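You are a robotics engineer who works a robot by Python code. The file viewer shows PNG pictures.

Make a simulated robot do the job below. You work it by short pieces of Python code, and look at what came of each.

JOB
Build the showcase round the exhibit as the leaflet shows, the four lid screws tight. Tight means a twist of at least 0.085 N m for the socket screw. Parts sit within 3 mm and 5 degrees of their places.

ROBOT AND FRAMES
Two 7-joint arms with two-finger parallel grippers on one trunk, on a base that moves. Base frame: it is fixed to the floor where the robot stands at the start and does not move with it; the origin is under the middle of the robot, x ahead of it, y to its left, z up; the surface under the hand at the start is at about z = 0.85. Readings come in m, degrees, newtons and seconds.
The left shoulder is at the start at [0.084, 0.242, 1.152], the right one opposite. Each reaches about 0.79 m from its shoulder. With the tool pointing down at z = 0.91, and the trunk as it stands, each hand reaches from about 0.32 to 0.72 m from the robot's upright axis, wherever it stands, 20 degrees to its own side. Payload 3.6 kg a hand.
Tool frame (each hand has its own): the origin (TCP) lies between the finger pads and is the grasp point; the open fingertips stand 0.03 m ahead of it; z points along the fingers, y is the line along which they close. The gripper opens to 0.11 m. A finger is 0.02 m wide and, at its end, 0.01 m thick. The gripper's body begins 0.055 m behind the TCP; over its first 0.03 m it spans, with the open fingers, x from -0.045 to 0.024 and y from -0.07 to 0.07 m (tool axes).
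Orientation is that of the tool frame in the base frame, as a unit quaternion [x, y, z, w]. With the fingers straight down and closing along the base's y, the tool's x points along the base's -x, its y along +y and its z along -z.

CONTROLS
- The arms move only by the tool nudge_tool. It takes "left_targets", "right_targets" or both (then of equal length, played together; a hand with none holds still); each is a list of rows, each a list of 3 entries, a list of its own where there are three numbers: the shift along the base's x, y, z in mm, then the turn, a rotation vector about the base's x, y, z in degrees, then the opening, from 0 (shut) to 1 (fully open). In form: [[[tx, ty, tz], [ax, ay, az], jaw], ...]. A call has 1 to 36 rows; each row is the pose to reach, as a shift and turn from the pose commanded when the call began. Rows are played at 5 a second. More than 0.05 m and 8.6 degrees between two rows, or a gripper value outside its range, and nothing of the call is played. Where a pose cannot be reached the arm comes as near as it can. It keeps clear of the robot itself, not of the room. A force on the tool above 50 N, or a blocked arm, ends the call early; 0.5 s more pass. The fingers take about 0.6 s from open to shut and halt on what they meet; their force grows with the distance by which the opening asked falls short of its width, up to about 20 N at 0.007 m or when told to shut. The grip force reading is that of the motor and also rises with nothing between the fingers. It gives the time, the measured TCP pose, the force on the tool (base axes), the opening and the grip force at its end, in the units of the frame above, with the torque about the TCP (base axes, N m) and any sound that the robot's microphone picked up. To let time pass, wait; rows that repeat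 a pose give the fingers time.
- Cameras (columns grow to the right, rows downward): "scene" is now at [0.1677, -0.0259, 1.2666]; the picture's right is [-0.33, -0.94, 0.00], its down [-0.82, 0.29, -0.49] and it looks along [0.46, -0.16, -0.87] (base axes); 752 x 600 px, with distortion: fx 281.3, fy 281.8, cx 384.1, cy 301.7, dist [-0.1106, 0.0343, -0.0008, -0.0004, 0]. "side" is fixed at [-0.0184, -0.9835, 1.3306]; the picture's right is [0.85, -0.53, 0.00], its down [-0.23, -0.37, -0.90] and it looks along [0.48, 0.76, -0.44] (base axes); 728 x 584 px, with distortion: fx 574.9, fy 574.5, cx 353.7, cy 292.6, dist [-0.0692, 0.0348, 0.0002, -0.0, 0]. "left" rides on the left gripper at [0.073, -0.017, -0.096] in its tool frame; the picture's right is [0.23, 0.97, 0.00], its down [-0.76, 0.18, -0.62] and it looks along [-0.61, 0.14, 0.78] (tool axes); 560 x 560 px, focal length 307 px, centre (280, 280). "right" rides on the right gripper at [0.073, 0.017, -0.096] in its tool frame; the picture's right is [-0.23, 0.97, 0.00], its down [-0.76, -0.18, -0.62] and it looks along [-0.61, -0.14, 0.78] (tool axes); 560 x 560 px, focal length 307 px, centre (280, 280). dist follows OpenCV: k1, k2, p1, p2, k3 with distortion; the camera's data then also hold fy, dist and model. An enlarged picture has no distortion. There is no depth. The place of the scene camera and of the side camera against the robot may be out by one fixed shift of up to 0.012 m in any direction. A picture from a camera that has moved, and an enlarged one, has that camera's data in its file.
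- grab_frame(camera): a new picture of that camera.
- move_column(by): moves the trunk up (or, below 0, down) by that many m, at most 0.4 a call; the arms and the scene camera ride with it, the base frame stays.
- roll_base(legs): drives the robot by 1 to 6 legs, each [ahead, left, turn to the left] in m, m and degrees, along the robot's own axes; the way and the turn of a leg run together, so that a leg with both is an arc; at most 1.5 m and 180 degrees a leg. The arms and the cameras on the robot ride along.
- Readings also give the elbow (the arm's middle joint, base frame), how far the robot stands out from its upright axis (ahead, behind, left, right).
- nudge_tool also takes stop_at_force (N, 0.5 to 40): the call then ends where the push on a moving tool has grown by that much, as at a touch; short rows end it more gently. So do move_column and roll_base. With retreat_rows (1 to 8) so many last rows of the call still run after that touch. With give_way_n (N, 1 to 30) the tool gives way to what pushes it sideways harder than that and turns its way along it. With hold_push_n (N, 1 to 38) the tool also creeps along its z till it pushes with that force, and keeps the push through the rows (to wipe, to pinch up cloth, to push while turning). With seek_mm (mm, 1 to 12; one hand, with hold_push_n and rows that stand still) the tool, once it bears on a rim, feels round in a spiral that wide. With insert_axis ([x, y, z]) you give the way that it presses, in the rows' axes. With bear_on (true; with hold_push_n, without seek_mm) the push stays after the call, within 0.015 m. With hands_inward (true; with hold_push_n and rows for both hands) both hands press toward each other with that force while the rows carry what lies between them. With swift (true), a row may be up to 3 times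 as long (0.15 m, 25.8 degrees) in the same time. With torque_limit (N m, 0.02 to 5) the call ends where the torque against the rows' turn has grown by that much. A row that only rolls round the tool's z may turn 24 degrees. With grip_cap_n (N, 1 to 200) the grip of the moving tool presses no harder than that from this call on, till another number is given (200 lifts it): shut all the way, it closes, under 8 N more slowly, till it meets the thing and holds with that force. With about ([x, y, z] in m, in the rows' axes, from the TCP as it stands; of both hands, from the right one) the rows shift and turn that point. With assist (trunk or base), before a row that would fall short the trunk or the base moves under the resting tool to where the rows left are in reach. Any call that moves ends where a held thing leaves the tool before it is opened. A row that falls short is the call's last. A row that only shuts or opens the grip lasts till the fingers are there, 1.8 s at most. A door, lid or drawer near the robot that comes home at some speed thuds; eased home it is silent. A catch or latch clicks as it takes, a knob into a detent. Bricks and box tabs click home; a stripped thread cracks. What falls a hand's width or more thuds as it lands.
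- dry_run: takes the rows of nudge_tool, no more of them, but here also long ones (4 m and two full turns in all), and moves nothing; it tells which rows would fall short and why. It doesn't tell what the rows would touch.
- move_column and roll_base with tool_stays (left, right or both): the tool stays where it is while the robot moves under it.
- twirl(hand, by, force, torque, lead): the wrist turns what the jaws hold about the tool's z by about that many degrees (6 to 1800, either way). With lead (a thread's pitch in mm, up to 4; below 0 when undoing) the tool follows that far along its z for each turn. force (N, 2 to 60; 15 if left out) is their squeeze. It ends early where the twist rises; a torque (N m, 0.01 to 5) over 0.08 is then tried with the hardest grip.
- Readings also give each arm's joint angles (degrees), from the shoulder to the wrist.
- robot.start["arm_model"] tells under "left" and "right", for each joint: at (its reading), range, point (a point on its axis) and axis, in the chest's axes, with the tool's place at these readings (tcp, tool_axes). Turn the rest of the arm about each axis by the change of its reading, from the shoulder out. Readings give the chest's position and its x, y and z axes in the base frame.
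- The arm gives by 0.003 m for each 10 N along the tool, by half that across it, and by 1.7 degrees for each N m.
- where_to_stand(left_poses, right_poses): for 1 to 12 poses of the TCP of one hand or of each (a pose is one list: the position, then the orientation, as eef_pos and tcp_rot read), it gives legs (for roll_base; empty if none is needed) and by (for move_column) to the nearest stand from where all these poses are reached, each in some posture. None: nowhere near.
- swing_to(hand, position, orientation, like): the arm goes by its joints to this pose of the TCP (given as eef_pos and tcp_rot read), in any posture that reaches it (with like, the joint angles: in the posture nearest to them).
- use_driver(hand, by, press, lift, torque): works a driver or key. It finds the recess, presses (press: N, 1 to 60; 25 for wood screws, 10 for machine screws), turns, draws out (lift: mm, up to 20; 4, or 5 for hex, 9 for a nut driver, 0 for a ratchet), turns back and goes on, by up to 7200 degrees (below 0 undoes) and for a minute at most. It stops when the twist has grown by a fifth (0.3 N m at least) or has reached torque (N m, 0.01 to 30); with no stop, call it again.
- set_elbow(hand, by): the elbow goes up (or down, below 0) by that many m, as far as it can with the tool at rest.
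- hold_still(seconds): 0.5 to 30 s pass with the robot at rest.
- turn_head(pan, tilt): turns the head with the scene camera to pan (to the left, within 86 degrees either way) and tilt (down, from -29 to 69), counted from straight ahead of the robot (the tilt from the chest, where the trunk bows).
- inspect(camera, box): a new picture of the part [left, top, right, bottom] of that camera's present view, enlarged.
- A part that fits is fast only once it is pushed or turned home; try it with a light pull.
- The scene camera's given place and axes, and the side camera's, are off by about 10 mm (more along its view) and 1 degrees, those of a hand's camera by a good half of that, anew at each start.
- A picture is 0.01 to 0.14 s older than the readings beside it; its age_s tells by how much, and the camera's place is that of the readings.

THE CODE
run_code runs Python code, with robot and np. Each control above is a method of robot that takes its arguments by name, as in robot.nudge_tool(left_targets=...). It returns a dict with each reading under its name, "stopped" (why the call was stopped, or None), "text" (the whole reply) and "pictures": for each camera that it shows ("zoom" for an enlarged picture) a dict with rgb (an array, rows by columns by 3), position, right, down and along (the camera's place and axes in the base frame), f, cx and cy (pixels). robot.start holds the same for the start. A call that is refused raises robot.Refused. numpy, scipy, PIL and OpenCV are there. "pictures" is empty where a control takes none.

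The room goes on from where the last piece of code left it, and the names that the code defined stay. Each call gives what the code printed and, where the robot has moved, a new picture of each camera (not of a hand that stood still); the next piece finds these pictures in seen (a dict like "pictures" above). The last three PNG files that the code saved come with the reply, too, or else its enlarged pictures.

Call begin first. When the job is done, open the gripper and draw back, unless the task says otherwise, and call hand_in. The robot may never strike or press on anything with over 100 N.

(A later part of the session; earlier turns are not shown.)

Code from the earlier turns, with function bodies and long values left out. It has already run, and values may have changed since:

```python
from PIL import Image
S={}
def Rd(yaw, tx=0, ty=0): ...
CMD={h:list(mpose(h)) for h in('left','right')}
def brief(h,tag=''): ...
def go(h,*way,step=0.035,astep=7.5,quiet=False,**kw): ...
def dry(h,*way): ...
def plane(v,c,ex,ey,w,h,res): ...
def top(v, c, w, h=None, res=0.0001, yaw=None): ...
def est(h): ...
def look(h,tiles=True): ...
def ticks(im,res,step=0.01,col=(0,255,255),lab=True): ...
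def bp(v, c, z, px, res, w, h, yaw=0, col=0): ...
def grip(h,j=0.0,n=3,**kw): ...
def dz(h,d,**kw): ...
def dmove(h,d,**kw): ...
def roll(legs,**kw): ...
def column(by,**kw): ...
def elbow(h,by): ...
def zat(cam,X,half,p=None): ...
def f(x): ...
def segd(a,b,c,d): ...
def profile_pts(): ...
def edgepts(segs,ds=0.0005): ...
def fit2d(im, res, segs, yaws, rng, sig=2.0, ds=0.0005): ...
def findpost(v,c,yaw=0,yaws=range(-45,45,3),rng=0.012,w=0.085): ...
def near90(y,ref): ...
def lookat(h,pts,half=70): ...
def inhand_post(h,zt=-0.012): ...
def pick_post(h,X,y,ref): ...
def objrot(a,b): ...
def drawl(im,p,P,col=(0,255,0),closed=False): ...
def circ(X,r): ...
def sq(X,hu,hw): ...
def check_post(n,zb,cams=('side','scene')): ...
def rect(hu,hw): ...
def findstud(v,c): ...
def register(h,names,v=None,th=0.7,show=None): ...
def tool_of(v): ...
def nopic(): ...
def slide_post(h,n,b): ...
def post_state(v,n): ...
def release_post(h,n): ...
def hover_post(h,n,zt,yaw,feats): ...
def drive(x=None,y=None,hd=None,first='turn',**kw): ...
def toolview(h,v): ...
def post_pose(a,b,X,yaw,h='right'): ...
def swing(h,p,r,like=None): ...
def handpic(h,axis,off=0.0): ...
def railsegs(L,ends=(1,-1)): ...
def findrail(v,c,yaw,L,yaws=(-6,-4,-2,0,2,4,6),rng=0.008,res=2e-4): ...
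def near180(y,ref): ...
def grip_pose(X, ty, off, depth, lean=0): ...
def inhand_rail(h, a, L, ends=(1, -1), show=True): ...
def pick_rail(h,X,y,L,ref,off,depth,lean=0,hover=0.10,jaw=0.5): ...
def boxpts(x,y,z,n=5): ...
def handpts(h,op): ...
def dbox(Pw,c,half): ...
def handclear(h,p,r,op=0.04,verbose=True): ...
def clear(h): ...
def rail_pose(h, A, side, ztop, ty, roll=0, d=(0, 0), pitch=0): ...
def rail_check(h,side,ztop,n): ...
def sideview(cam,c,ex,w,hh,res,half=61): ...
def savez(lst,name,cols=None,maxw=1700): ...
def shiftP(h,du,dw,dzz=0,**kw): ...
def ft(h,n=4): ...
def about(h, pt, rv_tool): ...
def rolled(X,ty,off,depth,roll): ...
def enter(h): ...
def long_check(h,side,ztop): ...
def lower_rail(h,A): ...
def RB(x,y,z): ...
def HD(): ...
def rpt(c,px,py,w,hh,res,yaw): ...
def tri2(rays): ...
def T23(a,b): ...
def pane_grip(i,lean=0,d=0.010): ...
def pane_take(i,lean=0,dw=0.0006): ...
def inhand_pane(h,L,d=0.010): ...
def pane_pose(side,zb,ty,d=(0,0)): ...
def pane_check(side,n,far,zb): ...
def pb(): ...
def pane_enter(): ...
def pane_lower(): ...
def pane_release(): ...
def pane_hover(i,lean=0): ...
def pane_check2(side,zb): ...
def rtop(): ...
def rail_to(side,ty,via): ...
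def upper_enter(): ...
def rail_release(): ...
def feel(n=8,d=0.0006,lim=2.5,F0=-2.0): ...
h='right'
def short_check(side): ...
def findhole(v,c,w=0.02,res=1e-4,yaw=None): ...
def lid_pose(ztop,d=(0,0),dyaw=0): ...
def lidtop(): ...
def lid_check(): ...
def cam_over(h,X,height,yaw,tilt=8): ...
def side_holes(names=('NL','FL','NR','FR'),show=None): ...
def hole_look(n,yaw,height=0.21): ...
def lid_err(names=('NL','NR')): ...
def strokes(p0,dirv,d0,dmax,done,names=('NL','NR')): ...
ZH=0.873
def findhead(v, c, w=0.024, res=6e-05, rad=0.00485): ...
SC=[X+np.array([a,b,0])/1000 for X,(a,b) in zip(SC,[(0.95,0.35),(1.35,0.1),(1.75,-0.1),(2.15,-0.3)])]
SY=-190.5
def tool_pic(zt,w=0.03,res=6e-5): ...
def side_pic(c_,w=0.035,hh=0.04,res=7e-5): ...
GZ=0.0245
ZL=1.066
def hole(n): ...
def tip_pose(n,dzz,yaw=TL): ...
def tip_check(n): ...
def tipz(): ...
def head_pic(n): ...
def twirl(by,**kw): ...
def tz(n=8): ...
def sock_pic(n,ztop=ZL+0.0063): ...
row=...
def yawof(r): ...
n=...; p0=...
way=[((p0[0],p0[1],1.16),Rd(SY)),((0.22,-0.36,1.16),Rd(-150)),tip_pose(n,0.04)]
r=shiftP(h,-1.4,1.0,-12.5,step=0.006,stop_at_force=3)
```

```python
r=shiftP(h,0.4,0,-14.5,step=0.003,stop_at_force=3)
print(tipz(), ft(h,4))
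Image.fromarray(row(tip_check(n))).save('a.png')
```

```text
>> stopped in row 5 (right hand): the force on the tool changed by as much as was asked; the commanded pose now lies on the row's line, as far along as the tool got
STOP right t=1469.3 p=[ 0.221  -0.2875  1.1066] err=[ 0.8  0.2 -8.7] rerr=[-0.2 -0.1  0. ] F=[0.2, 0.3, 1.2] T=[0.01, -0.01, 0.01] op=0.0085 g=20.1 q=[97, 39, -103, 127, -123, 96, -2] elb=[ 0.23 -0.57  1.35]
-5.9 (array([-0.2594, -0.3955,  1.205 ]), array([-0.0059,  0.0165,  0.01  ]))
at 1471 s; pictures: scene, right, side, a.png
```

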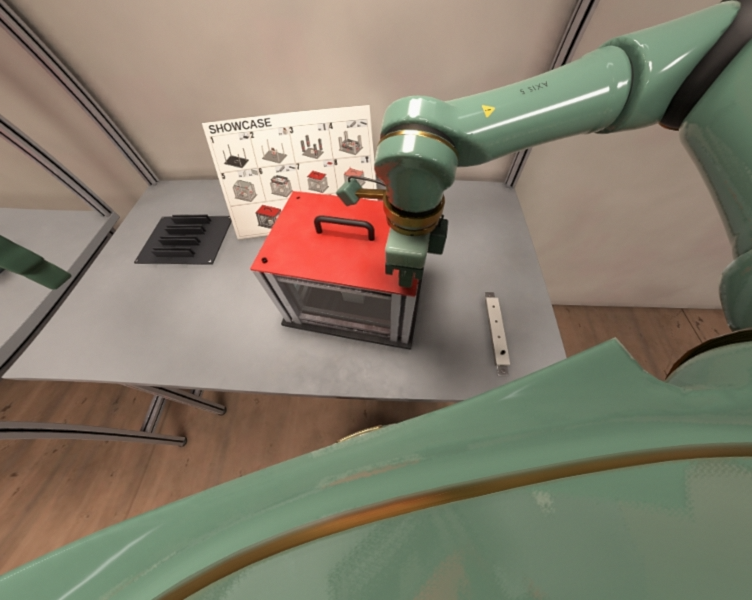

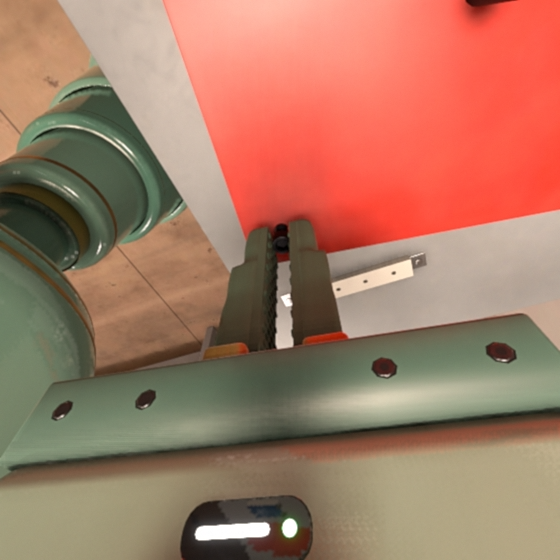

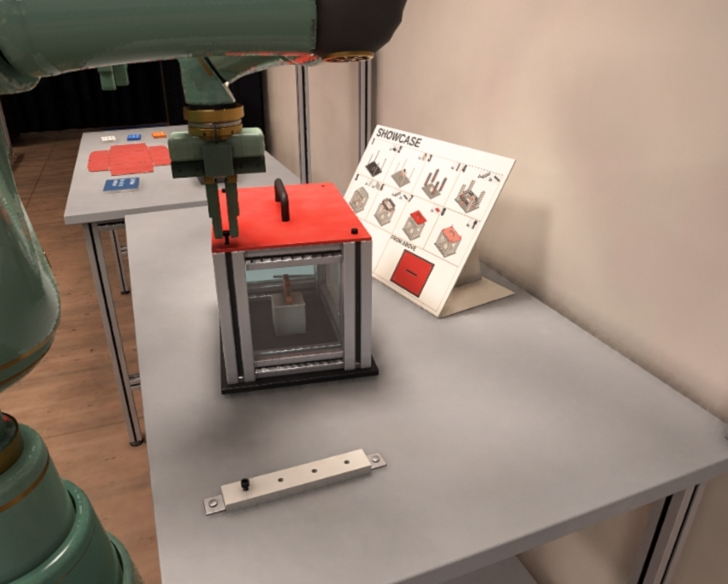

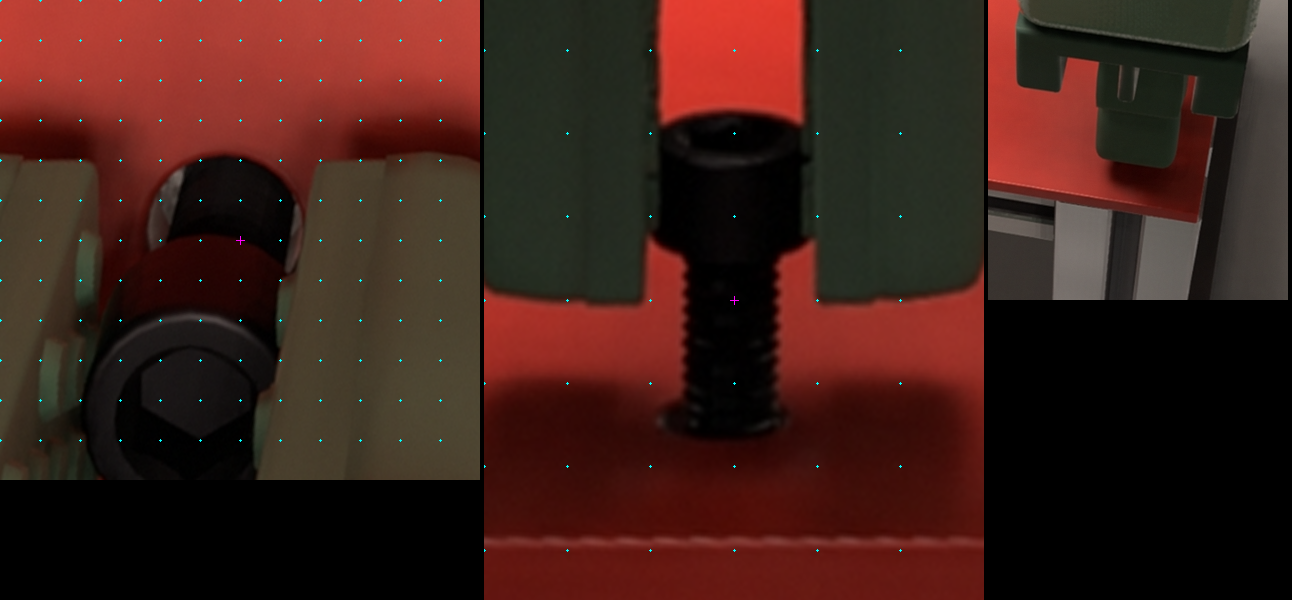

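```python
shiftP(h,-0.5,-0.4,1.0)
r=shiftP(h,0,0,-7,step=0.002,stop_at_force=3)
print(tipz(), ft(h,4))
Image.fromarray(row(tip_check(n))).save('a.png')
```

```text
right t=1471.9 p=[ 0.2199 -0.2864  1.1084] err=[-1.3  2.1  0.8] rerr=[-0.1  0.   0. ] F=[0.1, 0.1, -0.2] T=[0.01, -0.02, 0.04] op=0.0085 g=20.0 q=[97, 39, -103, 127, -123, 96, -2] elb=[ 0.23 -0.57  1.35]
   >> stopped in row 3 (right hand): the force on the tool changed by as much as was asked; the commanded pose now lies on the row's line, as far along as the tool got
STOP right t=1472.9 p=[ 0.2194 -0.2869  1.108 ] err=[-1.8  1.6  0.4] rerr=[-0.1  0.   0. ] F=[-0.5, 0.2, 1.3] T=[-0.05, 0.0, 0.0] op=0.0085 g=20.3 q=[97, 39, -103, 127, -123, 96, -2] elb=[ 0.23 -0.57  1.35]
-5.1 (array([-0.198 ,  0.1601,  1.22  ]), array([ 0.0111, -0.0013,  0.005 ]))
at 1475 s; pictures: scene, side, a.png
```

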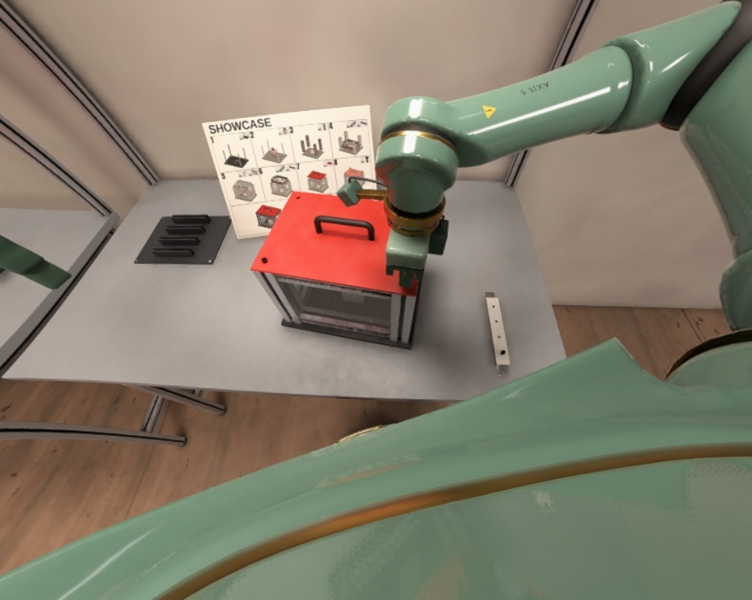

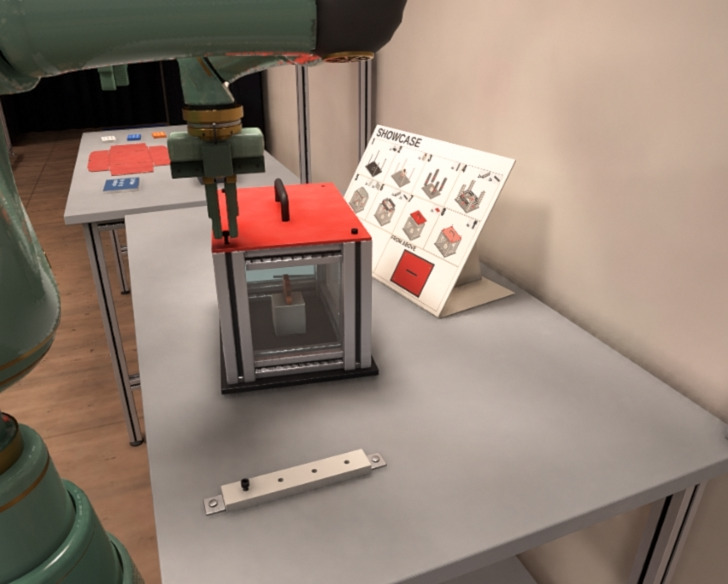

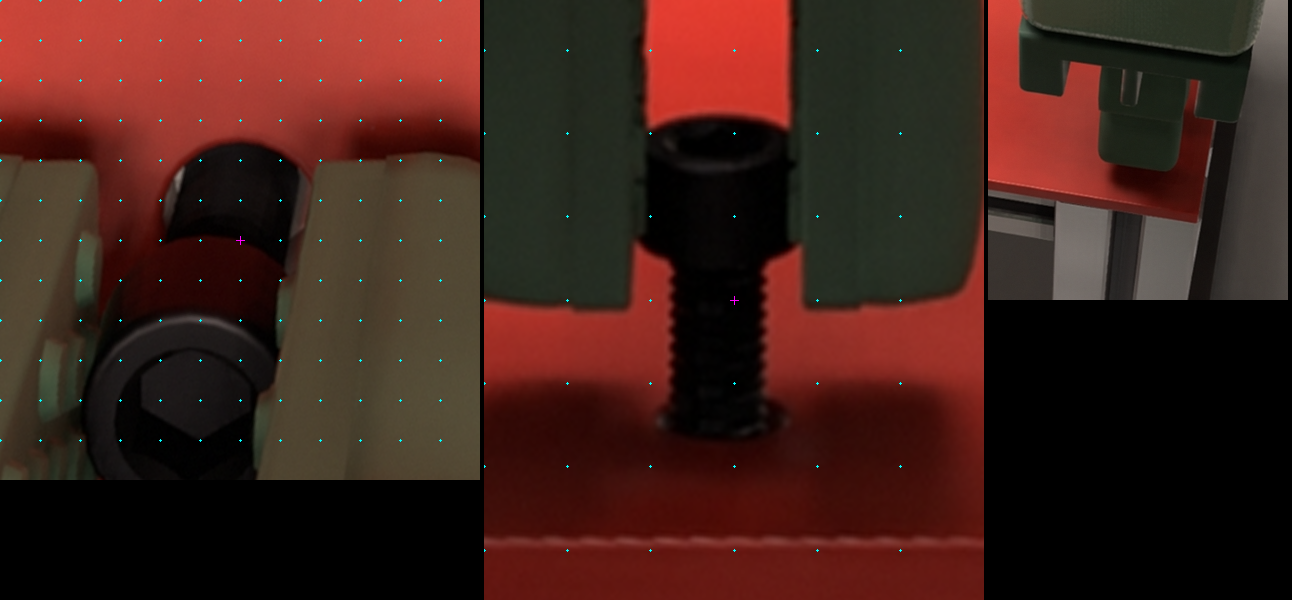

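```python
r=dz(h,0.022,step=0.006,stop_at_force=5,gain=0)
p,rr=est(h); zt=p[2]-ZL
a,t=tool_pic(zt,0.014,2.5e-5)
b=ticks(plane(t,[0,0,zt+0.005],[0,1,0],[-1,0,0],0.014,0.014,2.5e-5)[0],2.5e-5,0.002)
z=zat('scene',hole(n),62); c=ticks(top(dict(z,tiles=[]),hole(n),0.014,res=2.5e-5)[0],2.5e-5,0.002)
Image.fromarray(row([a,b,c])).save('a.png'); print(tipz())
```

```text
right t=1476.3 p=[ 0.2197 -0.2881  1.129 ] err=[ 0.8 -1.1 -0.4] rerr=[-0.   0.  -0.1] F=[-0.1, 0.6, -0.2] T=[0.02, 0.01, 0.0] op=0.0085 g=20.5 q=[99, 40, -101, 127, -120, 98, -3] elb=[ 0.23 -0.58  1.36]
16.0
at 1476 s; pictures: scene, right, side, a.png
```

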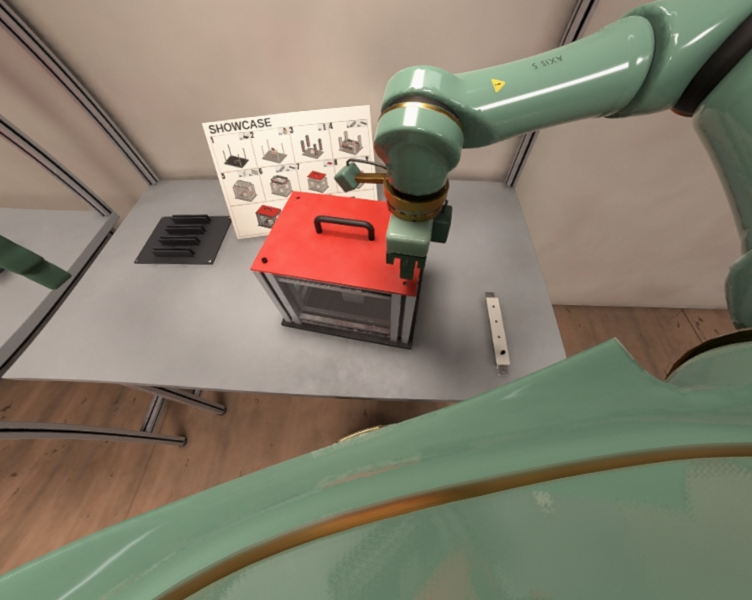

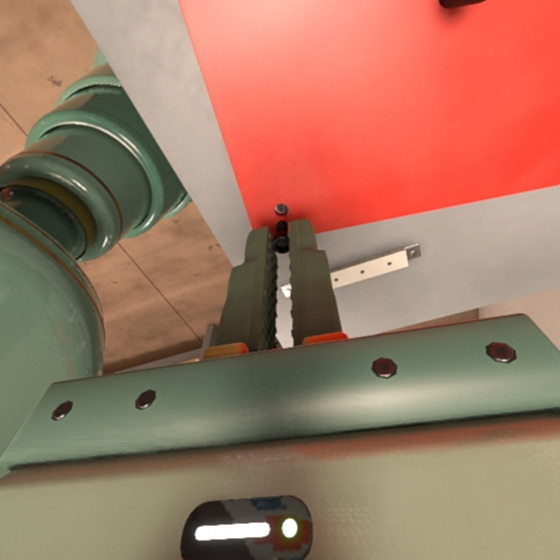

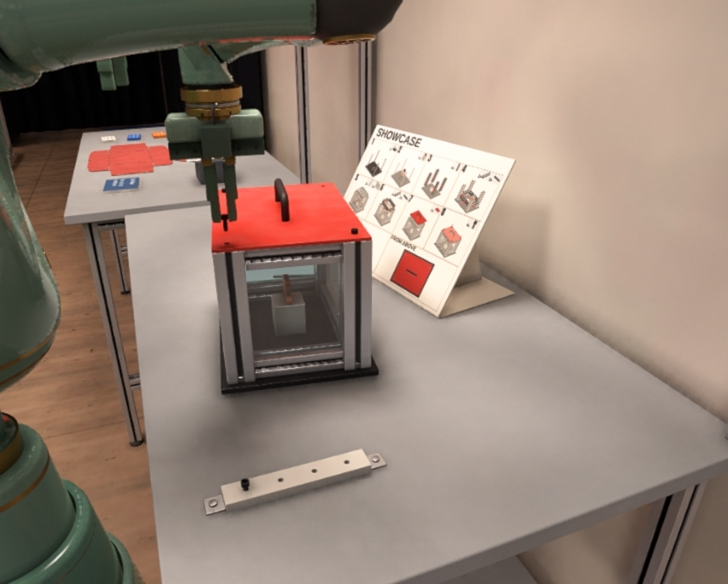

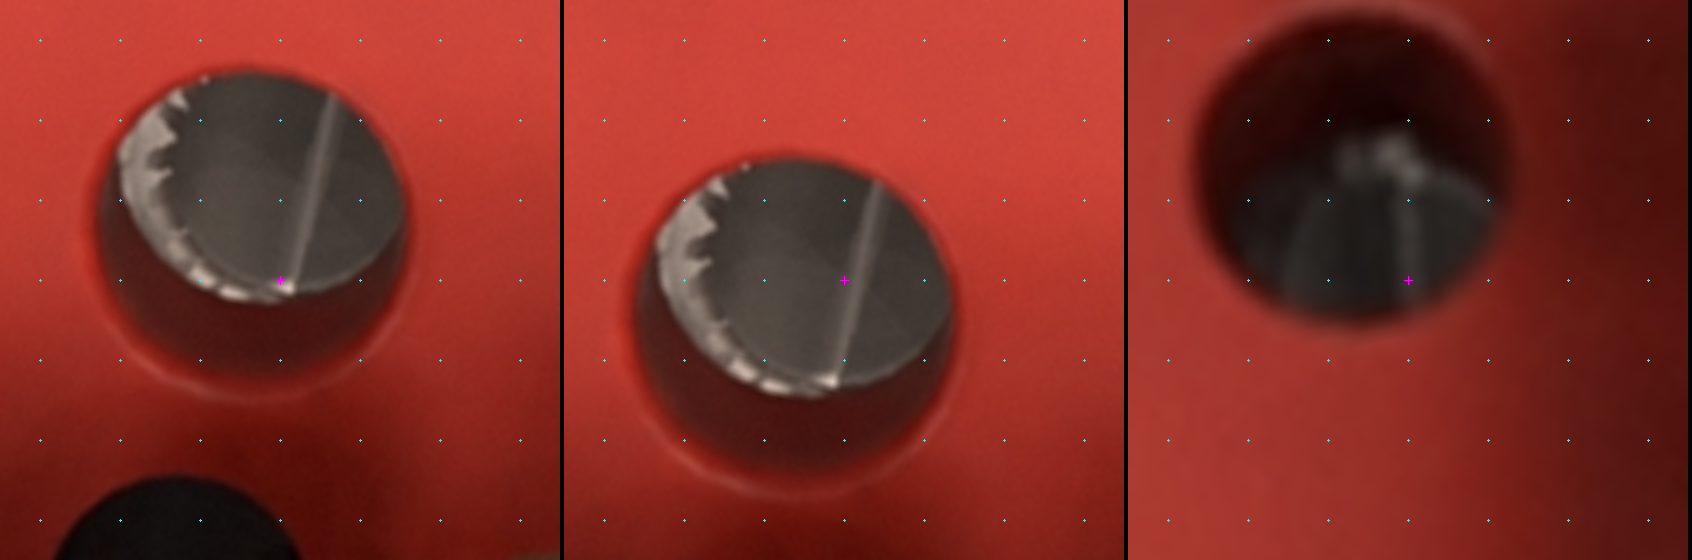

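```python
r=shiftP(h,0.5,0.0,-19,step=0.006,stop_at_force=4)
a=row(tip_check(n)[:2]); print(tipz())
r=shiftP(h,0,0,-9,step=0.002,stop_at_force=5)
print(tipz(), ft(h,4))
Image.fromarray(row([a,row(tip_check(n)[:2])])).save('a.png')
```

```text
right t=1477.5 p=[ 0.2211 -0.2885  1.11  ] err=[ 1.7 -1.4 -0.4] rerr=[-0.   0.  -0.1] F=[-0.1, -0.7, -0.4] T=[-0.02, 0.01, -0.01] op=0.0085 g=20.1 q=[97, 39, -103, 127, -123, 96, -2] elb=[ 0.23 -0.57  1.35]
-2.4
   >> stopped in row 5 (right hand): the force on the tool changed by as much as was asked; the commanded pose now lies on the row's line, as far along as the tool got
STOP right t=1479.2 p=[ 0.2196 -0.2883  1.1021] err=[ 0.2 -1.2 -8.3] rerr=[-0.  0. -0.] F=[-0.2, -0.5, 0.9] T=[-0.01, 0.0, -0.01] op=0.0085 g=20.2 q=[96, 39, -103, 127, -124, 96, -2] elb=[ 0.23 -0.57  1.35]
-11.1 (array([-0.7623, -1.0083,  1.03  ]), array([-0.0274,  0.0247, -0.0275]))
at 1481 s; pictures: scene, right, side, a.png
```

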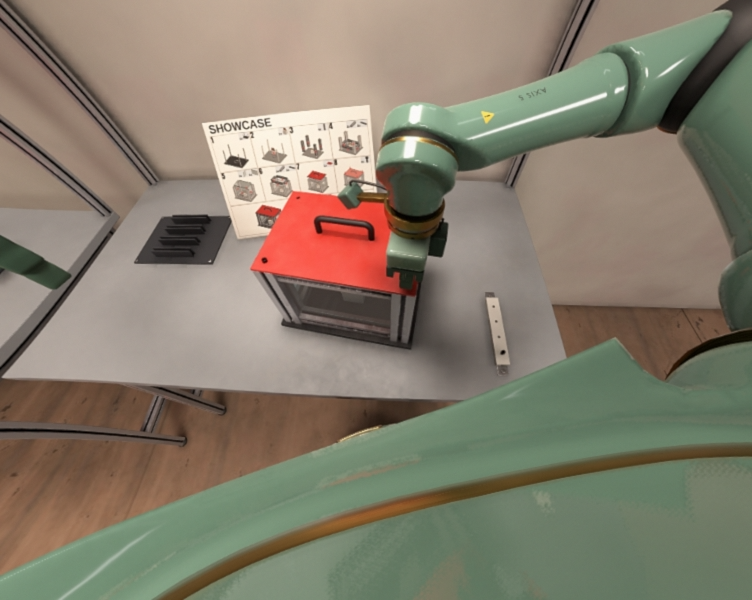

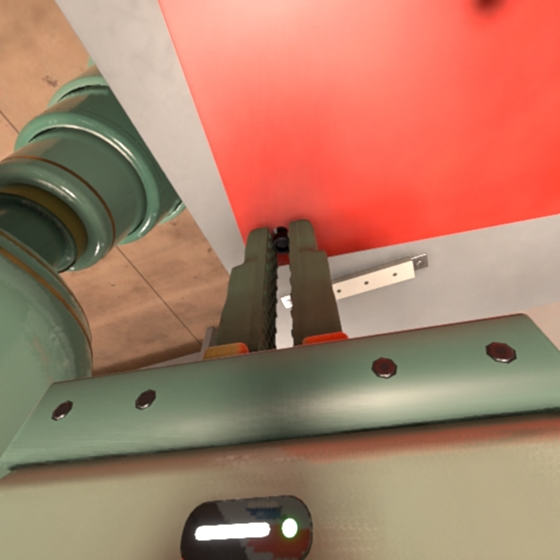

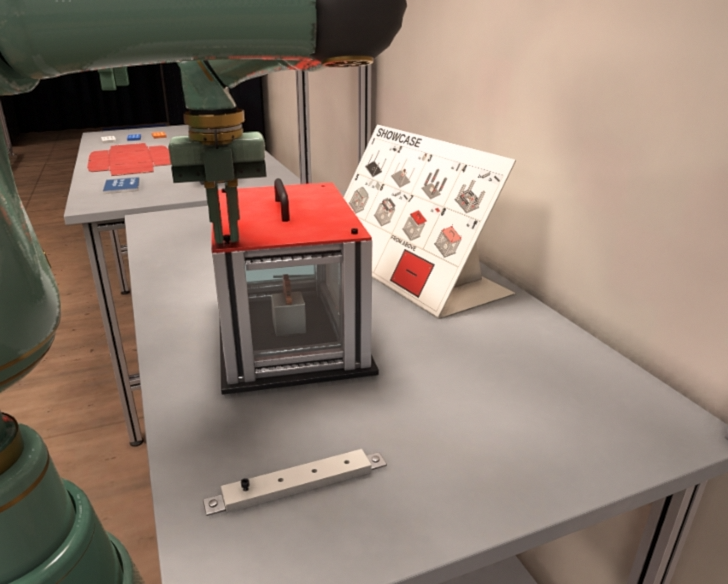

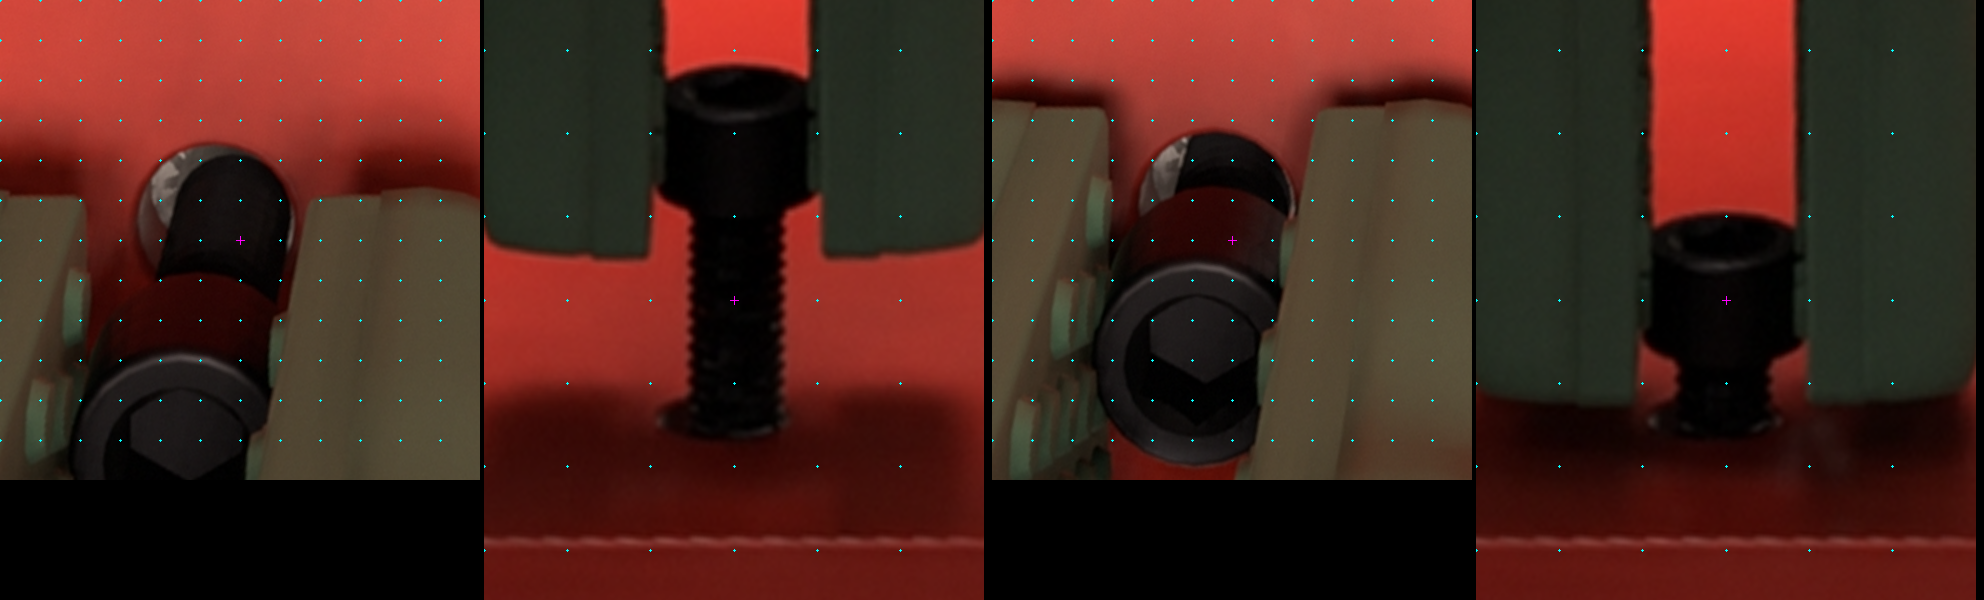

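```python
r=twirl(720,force=15,lead=1.0); brief(h); print(tipz())
Image.fromarray(row(head_pic(n))).save('a.png')
```

```text
TWIRL: ['clock: 1516.7', 'fingers rolled: 720.0', 'strokes: 5'] | stopped: None
right t=1516.7 p=[ 0.2199 -0.2885  1.1008] err=[-0.1  0.6  0.1] rerr=[ 0.   0.1 -0. ] F=[0.9, -0.1, 0.0] T=[-0.02, -0.04, 0.02] op=0.016 g=0.0 q=[69, 38, -74, 126, -150, 127, 158] elb=[ 0.21 -0.57  1.24]
-11.8
at 1517 s; pictures: scene, right, side, a.png
```

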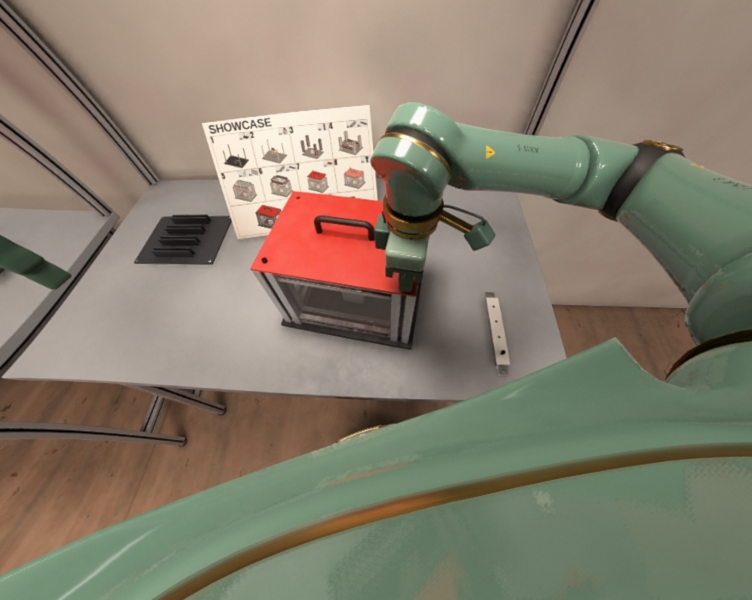

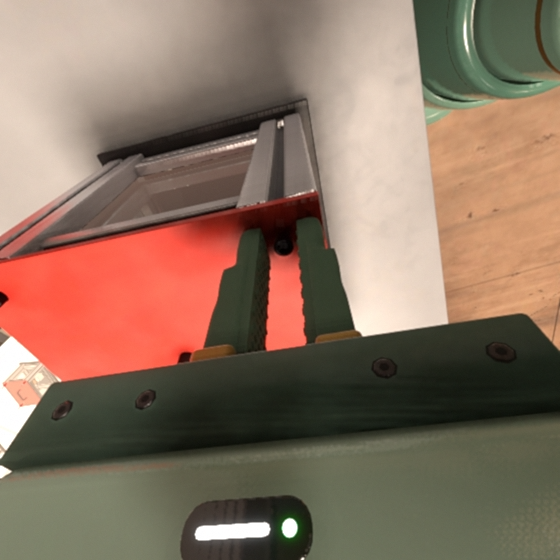

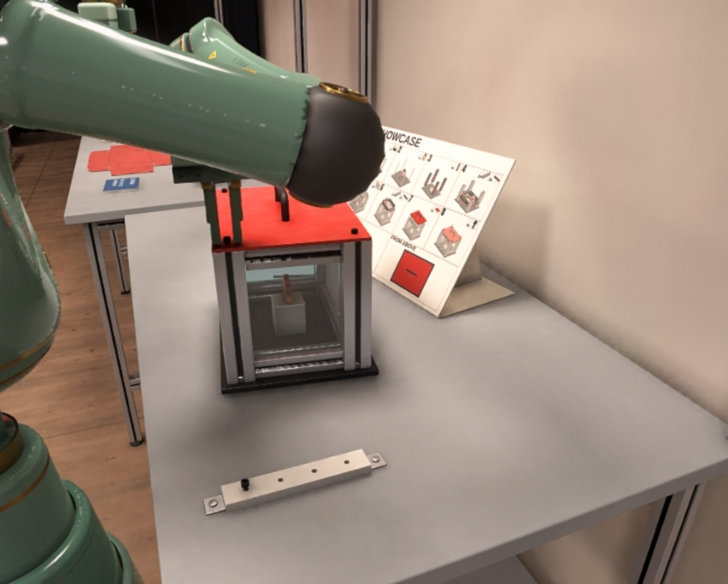

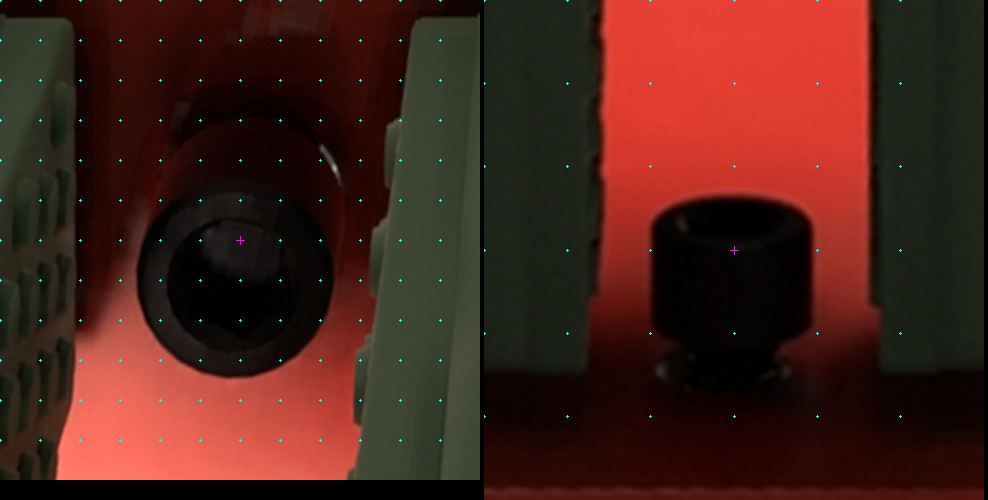

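```python
r=twirl(1080,force=15,lead=1.0); brief(h); print(tipz())
Image.fromarray(row(head_pic(n))).save('a.png')
```

```text
TWIRL: ['clock: 1576.9', 'fingers rolled: 1080.0', 'strokes: 7'] | stopped: None
right t=1576.9 p=[ 0.2206 -0.2873  1.0986] err=[-0.2  0.9 -0.1] rerr=[ 0. -0. -0.] F=[0.3, -0.8, -0.1] T=[-0.02, -0.01, -0.01] op=0.0161 g=0.1 q=[69, 38, -74, 126, -150, 129, 159] elb=[ 0.21 -0.57  1.24]
-13.8
at 1577 s; pictures: scene, side, a.png
```

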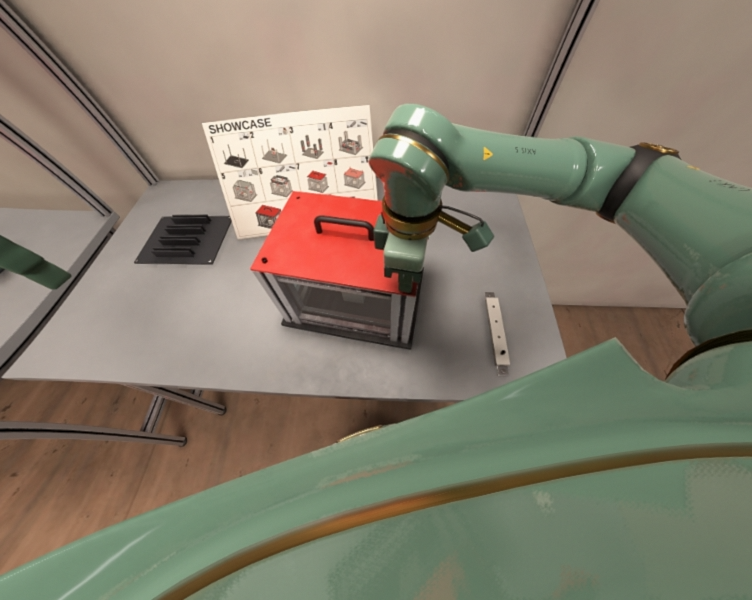

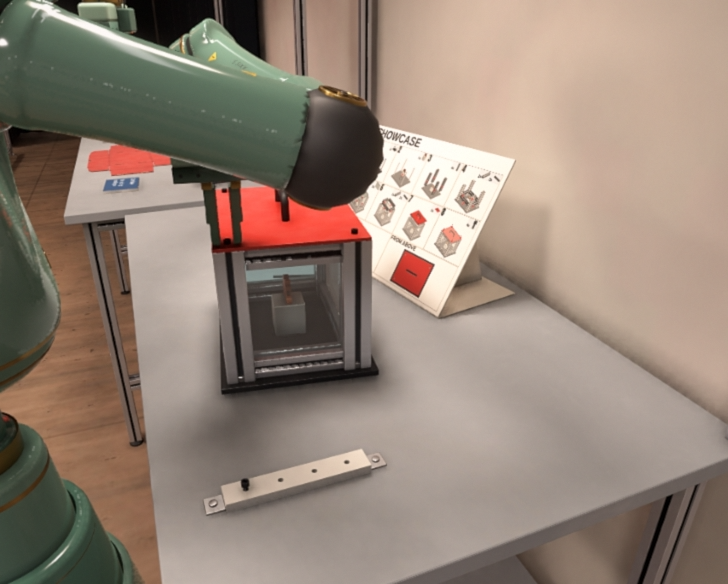

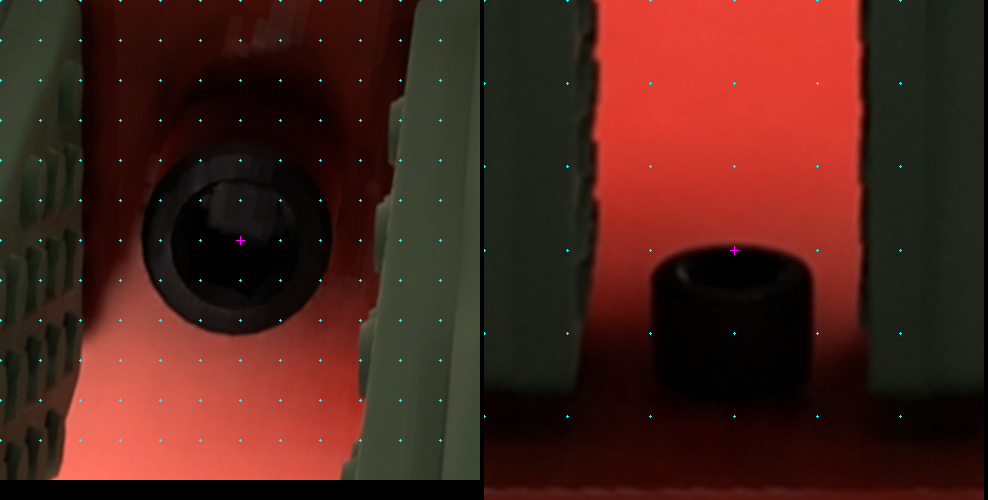

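```python
grip(h,0.2,2)
r=dz(h,0.02,stop_at_force=6,step=0.01)
i=3
OFF=np.array([-0.0006,0.0010,0.0003])
p1=SC[i]+OFF+[0,0,GZ+0.03]
p0=CMD[h][0]
y0=yawof(CMD[h][1]); y0=y0-360 if y0>-20 else y0; print(y0)
way=[((p0[0],p0[1],1.16),Rd(y0)),((0.22,-0.42,1.16),Rd((y0+SY)/2)),((0.21,-0.51,1.10),Rd(SY)),((p1[0],p1[1],0.97),Rd(SY)),(p1,Rd(SY),0.2)]
dry(h,*way)
```

```text
right t=1577.4 p=[ 0.2192 -0.2874  1.0981] err=[-1.6  0.8 -0.6] rerr=[0.5 0.  0.1] F=[-0.2, -0.1, 0.4] T=[0.01, 0.01, 0.01] op=0.0221 g=0.0 q=[68, 38, -73, 126, -150, 128, 159] elb=[ 0.21 -0.57  1.24]
right t=1578.7 p=[ 0.2182 -0.2876  1.1179] err=[-2.6  0.6 -0.8] rerr=[0.5 0.  0.1] F=[0.0, 0.5, 0.6] T=[0.04, 0.0, 0.01] op=0.0221 g=0.1 q=[71, 38, -72, 127, -148, 131, 158] elb=[ 0.22 -0.57  1.24]
-290.99531787234224
every row is in reach
at 1579 s; pictures: scene, right, side
```

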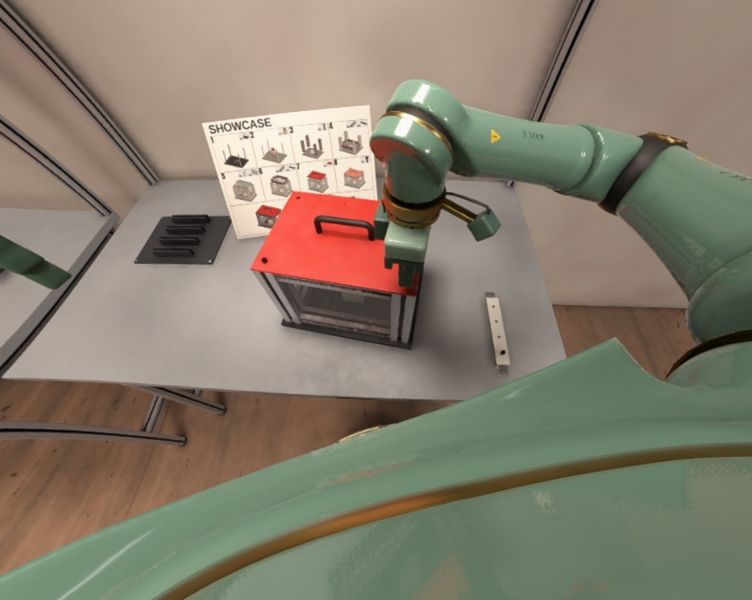

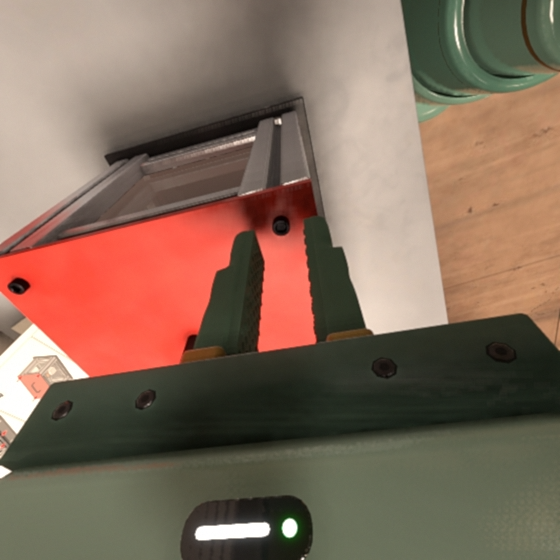

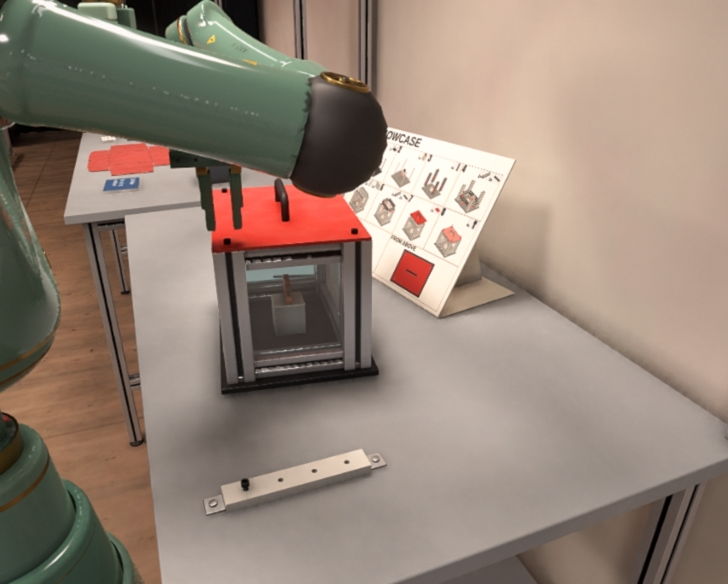

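```python
go(h,way[0]); elbow(h,0.1)
r=go(h,*way[1:])
if not r['bad']:
    r=go(h,(SC[i]+OFF+[0,0,GZ],Rd(SY),0.2),stop_at_force=4,step=0.01,gain=0)
    b,_=tool_pic(est(h)[0][2]-ZH)
    print(est(h)[0]-SC[i])
    Image.fromarray(b).save('a.png')
```

```text
right t=1579.5 p=[ 0.2191 -0.2872  1.1596] err=[-1.1  0.9 -0.4] rerr=[-0.1 -0.3  0.1] F=[0.8, -0.1, 0.5] T=[-0.01, 0.0, -0.01] op=0.0221 g=0.1 q=[76, 38, -69, 128, -145, 135, 158] elb=[ 0.22 -0.57  1.27]
   >> right hand out of reach, approached as far as the arm can: row 1
right t=1580.5 p=[ 0.2193 -0.2867  1.1607] err=[-0.9  1.4  0.7] rerr=[-0.  -0.2  0. ] F=[0.2, 0.4, -0.2] T=[-0.01, -0.01, 0.0] op=0.0221 g=0.1 q=[93, 40, -88, 127, -125, 112, 172] elb=[ 0.22 -0.58  1.34]
right t=1585.7 p=[ 0.1389 -0.503   0.9281] err=[ 1.9 -0.6  0.3] rerr=[ 0.1  0.3 -0.2] F=[0.0, -0.6, 0.4] T=[0.02, 0.0, -0.03] op=0.0221 g=0.1 q=[68, 78, -119, 131, -152, 67, 70] elb=[ 0.07 -0.73  1.29]
right t=1587.5 p=[ 0.1368 -0.5024  0.8979] err=[-0.2 -0.   0.1] rerr=[ 0.1  0.3 -0.2] F=[0.0, -0.1, 0.4] T=[0.02, 0.01, 0.01] op=0.0221 g=0.0 q=[69, 74, -124, 126, -154, 62, 76] elb=[ 0.09 -0.71  1.28]
[-0.0002  0.0009  0.0245]
at 1587 s; pictures: scene, right, side, a.png
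```

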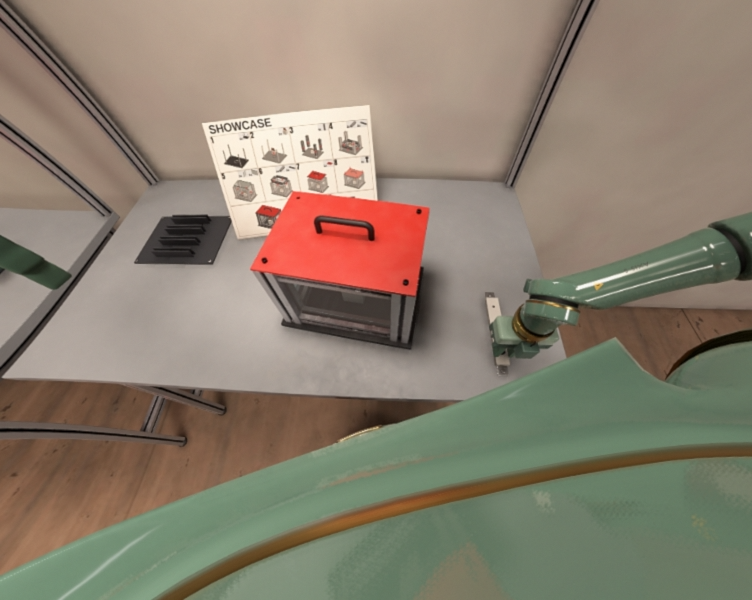

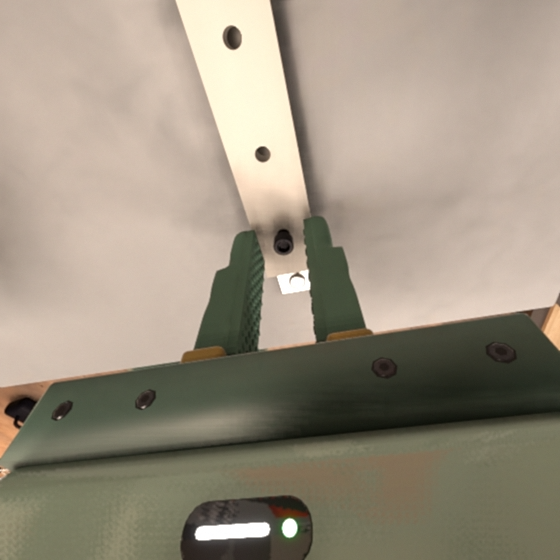

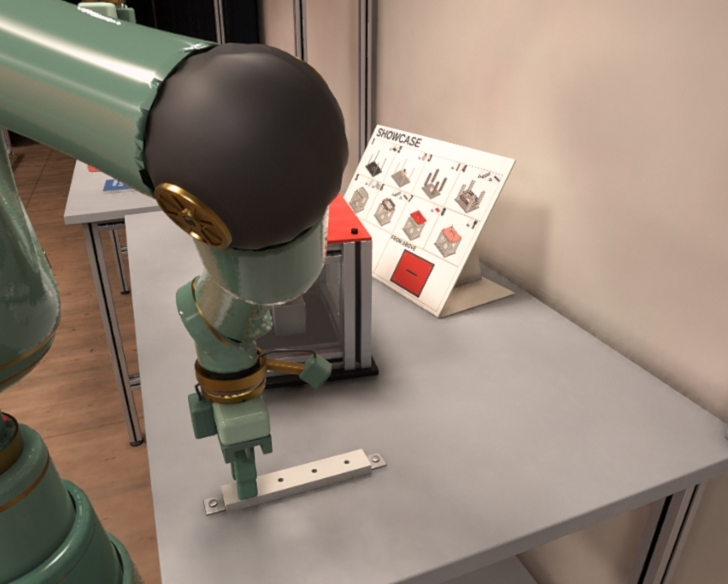

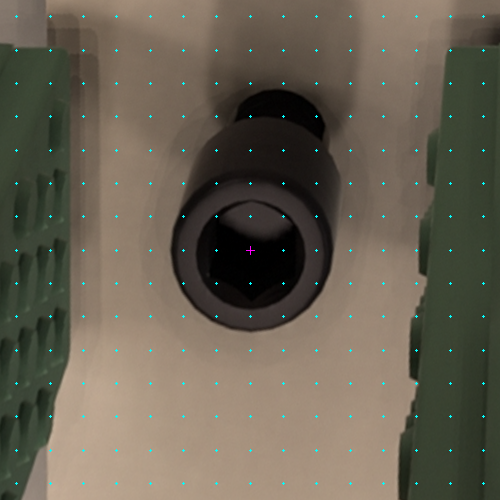

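```python
grip(h,0.0,4)
r=dz(h,0.018,stop_at_force=6,step=0.006,gain=0)
if not r['bad']:
    r=dz(h,0.02,gain=0)
    a,_=tool_pic(0.0245,0.03); b,_=tool_pic(0.046,0.03)
    Image.fromarray(np.hstack([a,b])).save('a.png')
    r=go(h,((0.22,-0.52,1.05),Rd(SY)),((0.27,-0.46,1.20),Rd(-160)))
print(S['stands out'],S['robot x, y, heading'])
```

```text
right t=1588.6 p=[ 0.1368 -0.5022  0.8977] err=[-0.2  0.2 -0.1] rerr=[ 0.1 -0.   0.2] F=[0.0, -0.2, 1.6] T=[0.04, 0.02, -0.03] op=0.0087 g=20.1 q=[68, 73, -124, 127, -154, 62, 76] elb=[ 0.08 -0.72  1.28]
right t=1590.3 p=[ 0.1361 -0.5016  0.9144] err=[-0.9  0.8 -1.4] rerr=[ 0.1 -0.   0.2] F=[-0.5, 0.0, 0.2] T=[0.0, -0.01, 0.03] op=0.0087 g=19.8 q=[70, 76, -123, 130, -153, 65, 73] elb=[ 0.08 -0.72  1.28]
right t=1590.9 p=[ 0.1365 -0.5024  0.9355] err=[-0.5 -0.  -0.3] rerr=[ 0.1 -0.   0.2] F=[-0.3, 0.9, -0.8] T=[0.0, -0.03, 0.0] op=0.0087 g=20.2 q=[73, 79, -122, 133, -152, 68, 70] elb=[ 0.07 -0.73  1.3 ]
right t=1593.3 p=[ 0.2721 -0.4594  1.1996] err=[ 2.1  0.6 -0.4] rerr=[-0.   0.1  0. ] F=[0.1, -0.4, 1.1] T=[0.01, 0.03, 0.05] op=0.0087 g=19.8 q=[112, 71, -102, 124, -118, 112, 7] elb=[ 0.11 -0.71  1.37]
[0.46, 0.302, 0.566, 0.595] [-0.1347, -0.2149, 10.1]
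at 1593 s; pictures: scene, right, side, a.png
```

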